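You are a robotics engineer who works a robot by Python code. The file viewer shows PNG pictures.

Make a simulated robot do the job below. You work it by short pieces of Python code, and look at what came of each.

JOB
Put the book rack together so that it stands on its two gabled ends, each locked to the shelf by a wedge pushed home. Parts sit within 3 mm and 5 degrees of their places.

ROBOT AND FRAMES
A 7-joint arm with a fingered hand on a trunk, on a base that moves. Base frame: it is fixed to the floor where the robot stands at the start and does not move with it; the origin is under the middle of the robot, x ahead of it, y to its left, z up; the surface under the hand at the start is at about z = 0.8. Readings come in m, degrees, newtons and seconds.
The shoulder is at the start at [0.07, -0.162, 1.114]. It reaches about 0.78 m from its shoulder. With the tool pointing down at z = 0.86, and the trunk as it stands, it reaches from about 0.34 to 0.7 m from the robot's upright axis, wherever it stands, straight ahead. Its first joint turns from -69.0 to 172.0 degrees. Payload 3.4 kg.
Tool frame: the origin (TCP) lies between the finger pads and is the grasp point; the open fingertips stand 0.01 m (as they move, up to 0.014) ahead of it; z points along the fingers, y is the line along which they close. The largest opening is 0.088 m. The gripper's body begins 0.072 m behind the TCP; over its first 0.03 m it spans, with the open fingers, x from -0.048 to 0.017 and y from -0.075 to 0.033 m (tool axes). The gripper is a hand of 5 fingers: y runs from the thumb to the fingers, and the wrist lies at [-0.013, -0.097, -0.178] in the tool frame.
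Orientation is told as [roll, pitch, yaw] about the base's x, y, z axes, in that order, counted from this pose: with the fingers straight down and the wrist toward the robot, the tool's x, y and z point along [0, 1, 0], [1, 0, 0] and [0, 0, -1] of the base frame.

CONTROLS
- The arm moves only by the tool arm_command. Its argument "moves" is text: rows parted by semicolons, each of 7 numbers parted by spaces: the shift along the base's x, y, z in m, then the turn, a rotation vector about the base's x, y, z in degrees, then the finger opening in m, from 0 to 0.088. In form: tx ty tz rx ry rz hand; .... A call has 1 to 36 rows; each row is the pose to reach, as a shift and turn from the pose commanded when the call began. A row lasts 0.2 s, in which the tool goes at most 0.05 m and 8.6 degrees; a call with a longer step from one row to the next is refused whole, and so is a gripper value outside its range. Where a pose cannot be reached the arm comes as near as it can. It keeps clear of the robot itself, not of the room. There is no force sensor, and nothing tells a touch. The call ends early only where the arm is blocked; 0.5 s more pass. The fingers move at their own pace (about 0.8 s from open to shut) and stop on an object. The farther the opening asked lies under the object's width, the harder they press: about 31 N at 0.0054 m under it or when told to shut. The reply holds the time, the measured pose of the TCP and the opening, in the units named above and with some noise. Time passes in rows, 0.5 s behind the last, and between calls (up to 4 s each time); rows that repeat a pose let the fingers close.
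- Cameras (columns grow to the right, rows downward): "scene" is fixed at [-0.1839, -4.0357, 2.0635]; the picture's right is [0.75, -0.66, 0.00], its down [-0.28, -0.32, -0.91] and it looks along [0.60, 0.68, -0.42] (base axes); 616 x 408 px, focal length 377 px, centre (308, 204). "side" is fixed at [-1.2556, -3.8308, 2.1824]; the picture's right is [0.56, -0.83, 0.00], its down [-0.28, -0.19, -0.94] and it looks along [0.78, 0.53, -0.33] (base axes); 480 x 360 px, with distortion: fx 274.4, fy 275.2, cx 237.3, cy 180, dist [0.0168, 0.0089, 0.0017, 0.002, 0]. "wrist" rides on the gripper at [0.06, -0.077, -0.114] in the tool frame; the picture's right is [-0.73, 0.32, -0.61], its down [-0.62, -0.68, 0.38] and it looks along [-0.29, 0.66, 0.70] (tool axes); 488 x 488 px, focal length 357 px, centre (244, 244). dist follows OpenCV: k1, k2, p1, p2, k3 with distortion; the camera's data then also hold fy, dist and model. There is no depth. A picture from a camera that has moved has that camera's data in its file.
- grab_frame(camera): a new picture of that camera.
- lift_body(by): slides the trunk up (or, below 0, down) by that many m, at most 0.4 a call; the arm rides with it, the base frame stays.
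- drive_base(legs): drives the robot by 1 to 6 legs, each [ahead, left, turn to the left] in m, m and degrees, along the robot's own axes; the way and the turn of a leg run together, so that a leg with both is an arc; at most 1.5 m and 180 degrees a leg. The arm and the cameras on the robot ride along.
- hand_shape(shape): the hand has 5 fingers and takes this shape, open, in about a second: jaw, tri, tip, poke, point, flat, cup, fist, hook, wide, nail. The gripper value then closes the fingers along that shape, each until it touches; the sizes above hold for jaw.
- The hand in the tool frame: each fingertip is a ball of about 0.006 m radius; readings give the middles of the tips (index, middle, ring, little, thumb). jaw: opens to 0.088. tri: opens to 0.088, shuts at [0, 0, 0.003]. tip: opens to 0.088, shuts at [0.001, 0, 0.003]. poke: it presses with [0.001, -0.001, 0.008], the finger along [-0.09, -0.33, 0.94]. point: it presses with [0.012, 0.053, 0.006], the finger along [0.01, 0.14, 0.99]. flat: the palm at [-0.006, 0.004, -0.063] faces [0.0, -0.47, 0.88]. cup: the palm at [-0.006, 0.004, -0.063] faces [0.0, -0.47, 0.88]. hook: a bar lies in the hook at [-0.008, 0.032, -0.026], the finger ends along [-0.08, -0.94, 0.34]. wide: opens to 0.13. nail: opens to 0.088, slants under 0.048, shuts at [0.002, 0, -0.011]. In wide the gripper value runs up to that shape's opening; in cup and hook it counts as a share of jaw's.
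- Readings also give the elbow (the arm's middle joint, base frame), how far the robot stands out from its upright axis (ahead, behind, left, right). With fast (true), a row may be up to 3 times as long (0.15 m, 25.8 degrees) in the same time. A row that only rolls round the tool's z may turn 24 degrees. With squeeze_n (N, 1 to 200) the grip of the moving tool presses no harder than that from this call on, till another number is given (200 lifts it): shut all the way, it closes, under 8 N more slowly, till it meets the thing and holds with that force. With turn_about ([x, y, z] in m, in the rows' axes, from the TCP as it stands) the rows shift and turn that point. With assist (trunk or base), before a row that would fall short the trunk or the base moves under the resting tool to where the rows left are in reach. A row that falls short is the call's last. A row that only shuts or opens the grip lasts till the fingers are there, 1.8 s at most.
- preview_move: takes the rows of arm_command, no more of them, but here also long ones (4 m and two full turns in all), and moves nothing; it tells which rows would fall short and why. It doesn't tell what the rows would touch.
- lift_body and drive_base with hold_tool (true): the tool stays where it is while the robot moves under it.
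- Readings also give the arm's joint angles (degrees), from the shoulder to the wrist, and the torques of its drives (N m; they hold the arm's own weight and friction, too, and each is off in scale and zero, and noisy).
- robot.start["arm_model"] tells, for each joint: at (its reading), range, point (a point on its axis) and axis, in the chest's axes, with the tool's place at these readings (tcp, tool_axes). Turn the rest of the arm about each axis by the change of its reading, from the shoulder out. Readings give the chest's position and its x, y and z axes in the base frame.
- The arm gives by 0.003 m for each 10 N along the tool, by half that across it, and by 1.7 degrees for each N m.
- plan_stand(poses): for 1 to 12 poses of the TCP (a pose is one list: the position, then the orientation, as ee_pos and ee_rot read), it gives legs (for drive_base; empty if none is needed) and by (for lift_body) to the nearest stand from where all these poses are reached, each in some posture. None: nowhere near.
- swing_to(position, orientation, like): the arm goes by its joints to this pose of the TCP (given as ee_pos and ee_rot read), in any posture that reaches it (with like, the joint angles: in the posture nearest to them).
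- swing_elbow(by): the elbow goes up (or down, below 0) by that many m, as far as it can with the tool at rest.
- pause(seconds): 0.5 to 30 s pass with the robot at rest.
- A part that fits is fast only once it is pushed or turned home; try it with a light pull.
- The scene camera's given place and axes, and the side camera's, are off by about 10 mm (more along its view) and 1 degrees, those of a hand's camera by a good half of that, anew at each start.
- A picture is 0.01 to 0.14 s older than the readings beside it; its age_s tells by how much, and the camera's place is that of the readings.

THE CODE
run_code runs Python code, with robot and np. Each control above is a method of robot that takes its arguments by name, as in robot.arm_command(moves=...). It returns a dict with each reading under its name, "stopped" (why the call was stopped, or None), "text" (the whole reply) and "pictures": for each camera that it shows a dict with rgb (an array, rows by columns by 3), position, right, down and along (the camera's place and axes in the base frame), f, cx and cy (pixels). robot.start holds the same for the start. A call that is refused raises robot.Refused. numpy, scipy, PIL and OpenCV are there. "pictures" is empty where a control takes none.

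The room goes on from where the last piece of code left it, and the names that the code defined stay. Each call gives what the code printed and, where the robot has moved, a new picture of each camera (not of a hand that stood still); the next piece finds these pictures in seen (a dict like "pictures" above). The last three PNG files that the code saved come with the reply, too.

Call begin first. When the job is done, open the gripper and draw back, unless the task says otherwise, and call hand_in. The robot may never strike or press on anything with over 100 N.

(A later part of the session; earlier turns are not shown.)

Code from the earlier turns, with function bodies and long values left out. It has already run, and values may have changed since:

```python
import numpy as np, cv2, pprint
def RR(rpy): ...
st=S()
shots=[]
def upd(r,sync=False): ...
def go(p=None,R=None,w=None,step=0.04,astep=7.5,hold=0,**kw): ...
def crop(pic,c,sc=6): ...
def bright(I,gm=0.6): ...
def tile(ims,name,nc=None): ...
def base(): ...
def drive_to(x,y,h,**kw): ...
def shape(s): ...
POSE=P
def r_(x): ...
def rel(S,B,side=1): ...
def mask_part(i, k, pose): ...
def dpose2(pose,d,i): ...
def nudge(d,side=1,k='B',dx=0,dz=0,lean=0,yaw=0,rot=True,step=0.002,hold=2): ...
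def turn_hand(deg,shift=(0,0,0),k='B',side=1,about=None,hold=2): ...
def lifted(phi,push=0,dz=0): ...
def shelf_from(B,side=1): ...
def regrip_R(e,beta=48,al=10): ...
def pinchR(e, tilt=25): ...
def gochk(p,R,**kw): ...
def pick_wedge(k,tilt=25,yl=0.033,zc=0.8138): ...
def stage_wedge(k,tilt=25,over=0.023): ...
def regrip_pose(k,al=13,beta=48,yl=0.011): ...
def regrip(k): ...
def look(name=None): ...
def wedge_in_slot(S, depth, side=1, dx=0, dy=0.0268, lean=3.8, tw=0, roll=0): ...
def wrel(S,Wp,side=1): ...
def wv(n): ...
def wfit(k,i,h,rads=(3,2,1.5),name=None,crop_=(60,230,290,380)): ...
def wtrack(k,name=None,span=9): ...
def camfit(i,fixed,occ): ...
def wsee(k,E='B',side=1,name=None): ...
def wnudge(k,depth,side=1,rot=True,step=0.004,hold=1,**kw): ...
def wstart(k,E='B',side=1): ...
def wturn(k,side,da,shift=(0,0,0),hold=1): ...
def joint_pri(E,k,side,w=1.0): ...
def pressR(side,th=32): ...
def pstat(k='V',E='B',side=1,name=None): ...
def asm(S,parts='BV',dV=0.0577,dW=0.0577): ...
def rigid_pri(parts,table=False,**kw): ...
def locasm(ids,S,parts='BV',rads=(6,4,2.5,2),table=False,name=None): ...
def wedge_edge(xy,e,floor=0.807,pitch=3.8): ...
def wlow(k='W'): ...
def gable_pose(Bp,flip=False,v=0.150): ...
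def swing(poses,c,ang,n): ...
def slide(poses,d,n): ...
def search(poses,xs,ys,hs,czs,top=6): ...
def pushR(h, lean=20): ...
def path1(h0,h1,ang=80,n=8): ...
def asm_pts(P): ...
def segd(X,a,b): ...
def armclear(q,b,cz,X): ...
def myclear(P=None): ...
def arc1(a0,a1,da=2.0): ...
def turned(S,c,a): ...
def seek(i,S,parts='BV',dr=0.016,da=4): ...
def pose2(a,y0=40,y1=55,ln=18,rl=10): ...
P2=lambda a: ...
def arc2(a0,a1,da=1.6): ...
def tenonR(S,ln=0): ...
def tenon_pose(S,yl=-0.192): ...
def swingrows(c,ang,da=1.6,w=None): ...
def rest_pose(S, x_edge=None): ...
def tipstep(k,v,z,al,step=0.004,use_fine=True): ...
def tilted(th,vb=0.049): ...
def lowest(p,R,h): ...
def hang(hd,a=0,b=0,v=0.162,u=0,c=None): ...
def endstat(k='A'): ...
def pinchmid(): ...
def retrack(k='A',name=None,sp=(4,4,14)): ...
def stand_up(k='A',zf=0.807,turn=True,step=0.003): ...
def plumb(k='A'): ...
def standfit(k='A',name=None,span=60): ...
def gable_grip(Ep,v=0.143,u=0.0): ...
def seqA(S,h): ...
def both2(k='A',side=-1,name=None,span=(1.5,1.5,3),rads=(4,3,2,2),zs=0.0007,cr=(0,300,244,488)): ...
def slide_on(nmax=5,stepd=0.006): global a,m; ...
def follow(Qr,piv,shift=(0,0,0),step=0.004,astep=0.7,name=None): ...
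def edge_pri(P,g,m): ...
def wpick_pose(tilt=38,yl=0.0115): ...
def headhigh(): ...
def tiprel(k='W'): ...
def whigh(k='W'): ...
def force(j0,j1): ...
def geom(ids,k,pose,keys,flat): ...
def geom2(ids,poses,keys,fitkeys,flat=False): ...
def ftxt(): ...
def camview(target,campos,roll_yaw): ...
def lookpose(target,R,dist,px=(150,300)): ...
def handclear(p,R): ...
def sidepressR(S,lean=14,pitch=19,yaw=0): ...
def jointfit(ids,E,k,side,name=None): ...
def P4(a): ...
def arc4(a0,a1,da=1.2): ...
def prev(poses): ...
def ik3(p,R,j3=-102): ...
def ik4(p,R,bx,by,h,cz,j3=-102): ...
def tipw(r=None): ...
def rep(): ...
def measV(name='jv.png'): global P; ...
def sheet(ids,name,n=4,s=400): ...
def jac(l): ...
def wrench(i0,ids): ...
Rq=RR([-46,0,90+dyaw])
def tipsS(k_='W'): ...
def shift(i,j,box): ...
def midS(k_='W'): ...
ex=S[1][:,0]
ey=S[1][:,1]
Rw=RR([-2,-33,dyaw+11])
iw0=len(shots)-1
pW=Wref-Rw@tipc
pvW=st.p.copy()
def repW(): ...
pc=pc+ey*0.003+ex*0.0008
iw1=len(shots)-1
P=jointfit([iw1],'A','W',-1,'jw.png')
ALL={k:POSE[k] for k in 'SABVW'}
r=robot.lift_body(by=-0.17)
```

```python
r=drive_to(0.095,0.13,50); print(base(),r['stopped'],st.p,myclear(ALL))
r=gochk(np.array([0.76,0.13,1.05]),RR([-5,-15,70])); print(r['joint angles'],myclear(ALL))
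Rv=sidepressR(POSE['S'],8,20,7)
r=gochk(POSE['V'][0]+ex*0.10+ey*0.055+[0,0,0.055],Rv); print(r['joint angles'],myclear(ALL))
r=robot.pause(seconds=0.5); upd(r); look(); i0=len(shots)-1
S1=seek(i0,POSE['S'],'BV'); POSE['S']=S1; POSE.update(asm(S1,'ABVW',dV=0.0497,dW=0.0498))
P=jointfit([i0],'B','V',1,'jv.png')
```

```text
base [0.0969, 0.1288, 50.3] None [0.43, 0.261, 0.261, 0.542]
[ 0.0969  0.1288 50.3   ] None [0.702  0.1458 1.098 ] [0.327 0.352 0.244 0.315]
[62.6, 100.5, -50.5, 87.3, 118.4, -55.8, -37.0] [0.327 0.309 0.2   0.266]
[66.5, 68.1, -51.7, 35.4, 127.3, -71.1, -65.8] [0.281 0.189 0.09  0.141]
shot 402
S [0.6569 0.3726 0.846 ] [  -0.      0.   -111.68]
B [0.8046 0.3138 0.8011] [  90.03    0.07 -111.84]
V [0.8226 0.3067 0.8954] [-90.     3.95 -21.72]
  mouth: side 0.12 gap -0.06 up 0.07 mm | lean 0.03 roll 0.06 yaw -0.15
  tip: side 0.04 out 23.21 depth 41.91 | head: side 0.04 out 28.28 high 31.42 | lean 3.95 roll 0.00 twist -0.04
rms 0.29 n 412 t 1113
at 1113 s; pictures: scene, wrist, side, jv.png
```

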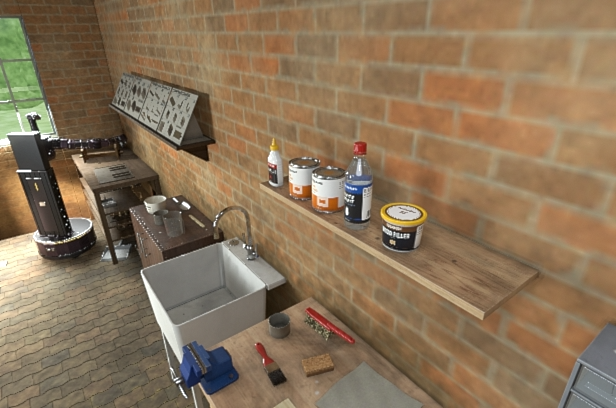

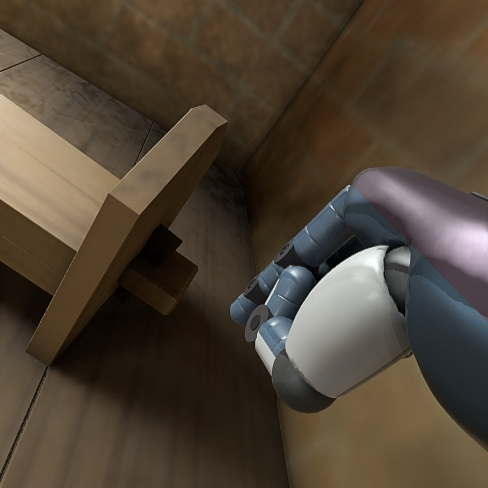

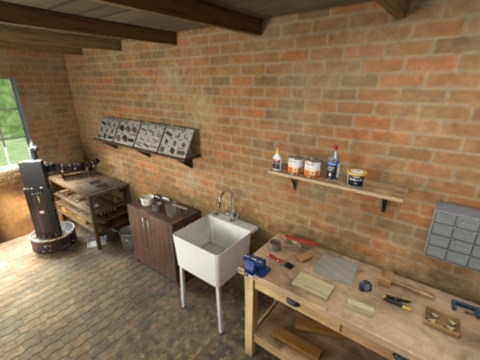

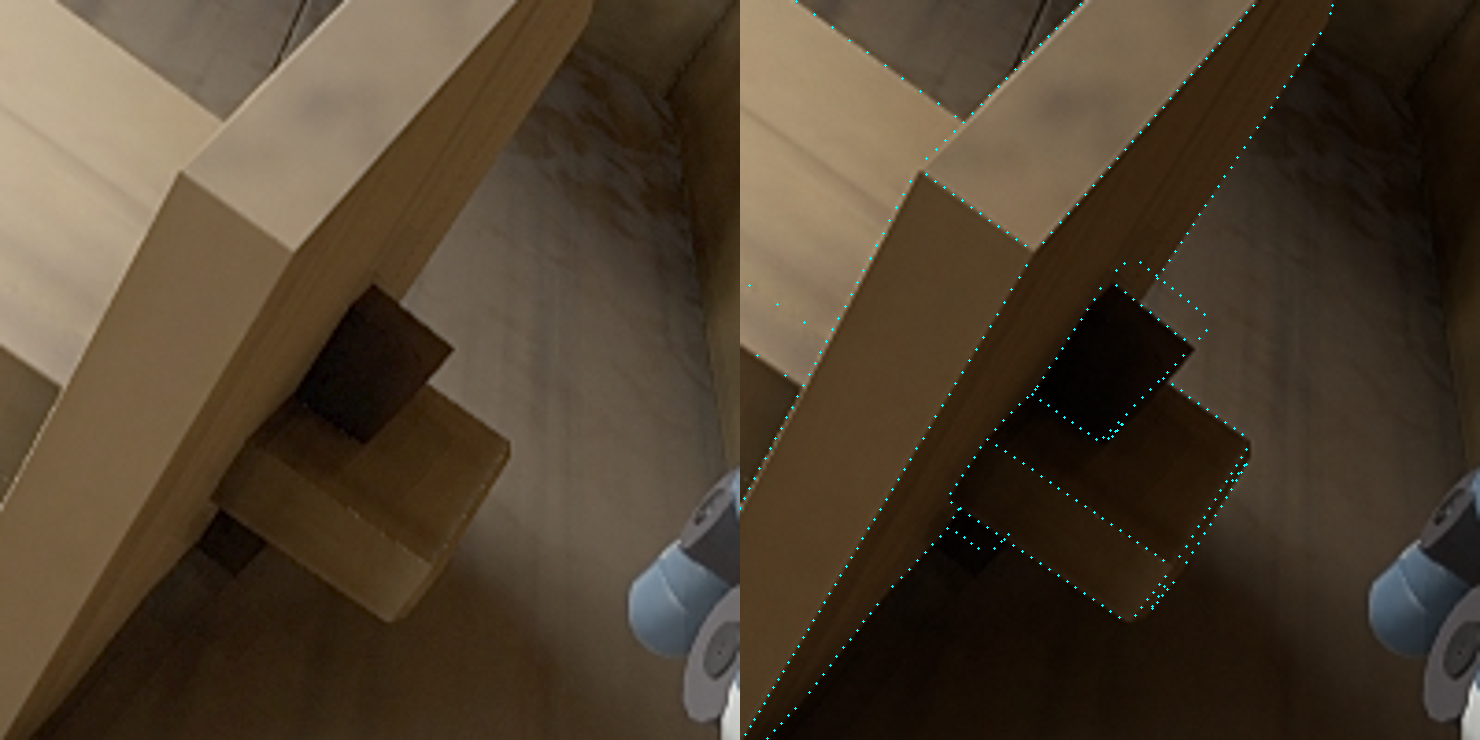

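```python
POSE['S']=P['S']; POSE.update(asm(P['S'],'ABVW',dV=0.0497,dW=0.0498))
P=jointfit([i0],'B','V',1,'jv.png')
```

```text
S [0.6569 0.3726 0.846 ] [  -0.      0.   -111.68]
B [0.8046 0.3138 0.8011] [  90.03    0.07 -111.83]
V [0.8225 0.3065 0.8879] [-89.73   3.91 -21.73]
  mouth: side 0.11 gap -0.06 up 0.05 mm | lean 0.03 roll 0.06 yaw -0.15
  tip: side -0.12 out 23.30 depth 49.41 | head: side 0.23 out 28.31 high 23.92 | lean 3.91 roll 0.27 twist -0.05
rms 0.27 n 424 t 1113
at 1113 s; pictures: jv.png
```

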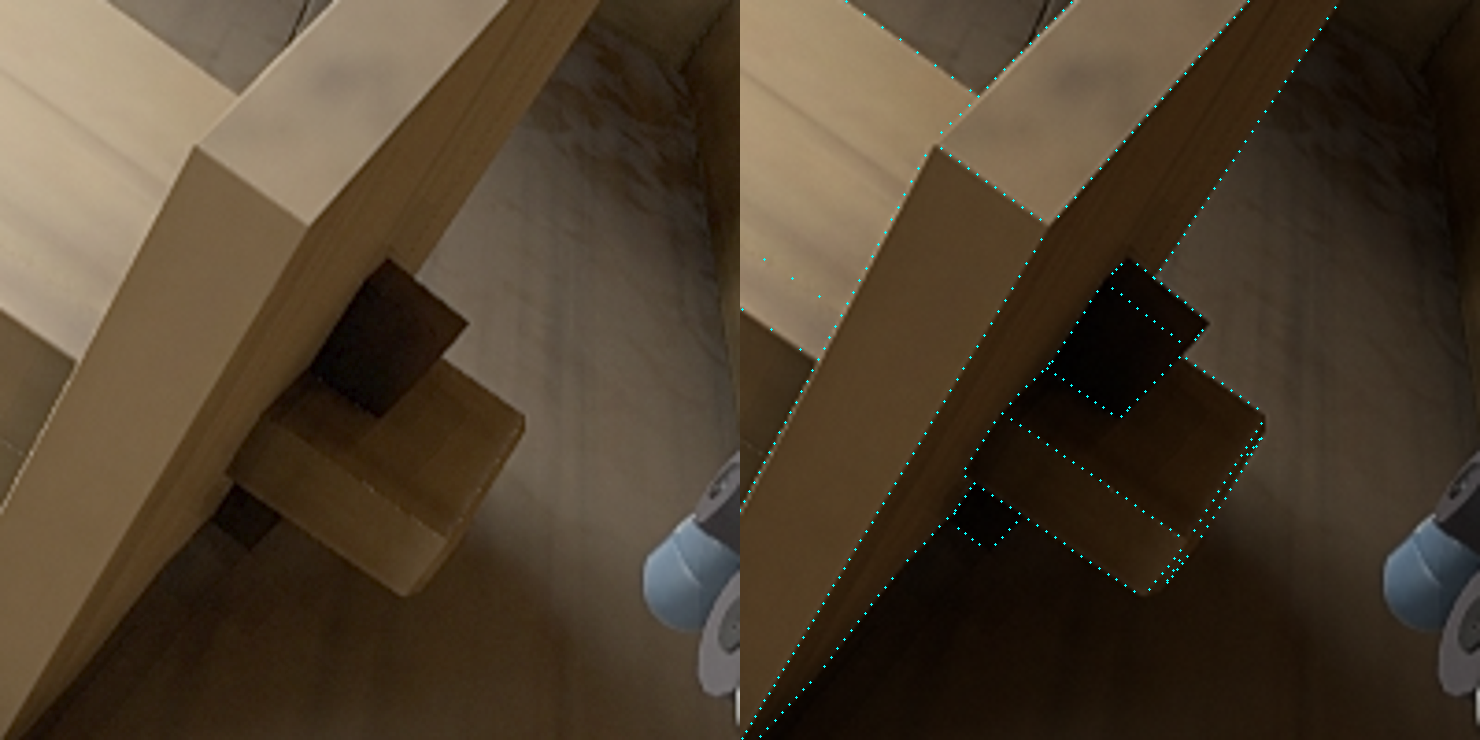

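```python
POSE.update(P); ALL={k:POSE[k] for k in 'SABVW'}; XR=asm_pts(ALL)
r=gochk(np.array([0.76,0.13,1.05]),RR([-5,-15,70]))
r=gochk(np.array([0.69,0.12,1.10]),RR([-15,-10,75]))
r=drive_to(-0.06,0.13,20); print(base(),r['stopped'],st.p)
r=shape('jaw'); print(st.last['width'],st.last['shape'])
Rl=RR([-15,-12,62])
try:
    r=gochk(np.array([0.47,0.0,1.06]),Rl)
except Exception as e: print(e)
r=robot.pause(seconds=2); upd(r); look(); i0=len(shots)-1
print(st.last['ee_pos'],st.last['width'],myclear(ALL))
tile([bright(crop(shots[i0],(0,0,488,488),2),0.7)],'fin.png')
```

```text
base [-0.0547, 0.1262, 19.6] None [0.404, 0.261, 0.261, 0.542]
[-0.0547  0.1262 19.6   ] None [ 0.4464 -0.1802  1.1   ]
0.0772 jaw
shot 403
[0.4712, 0.002, 1.0581] 0.0804 [0.51  0.489 0.389 0.437]
at 1123 s; pictures: scene, wrist, side, fin.png
```

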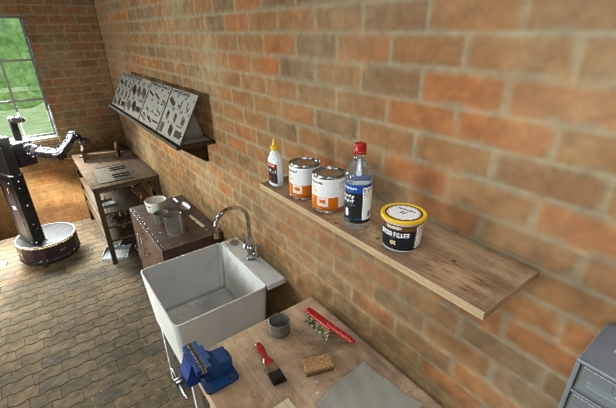

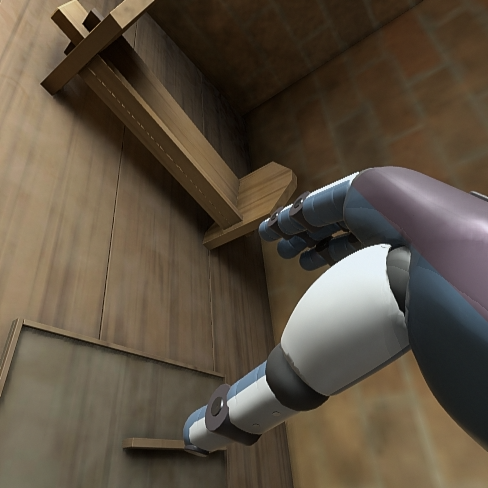

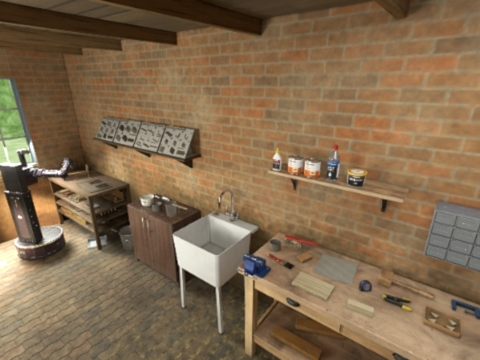

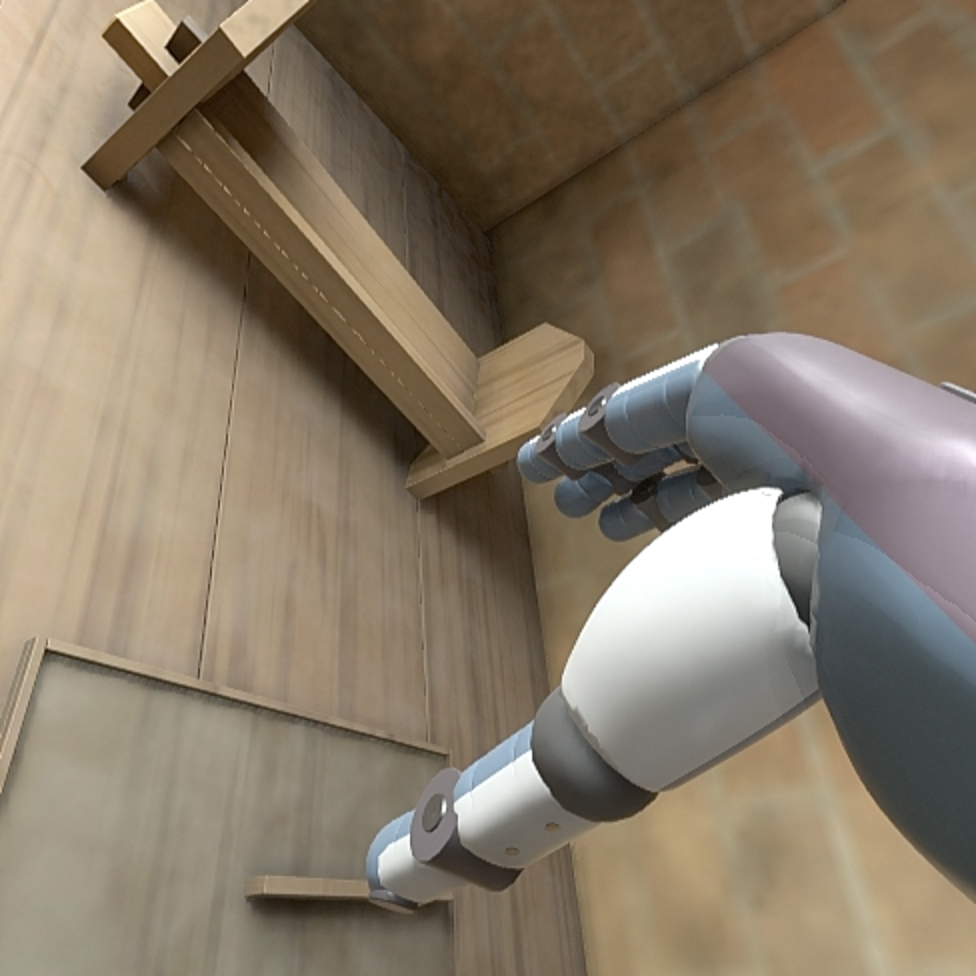

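Request:
hand_in()

```text
Handed in.
```

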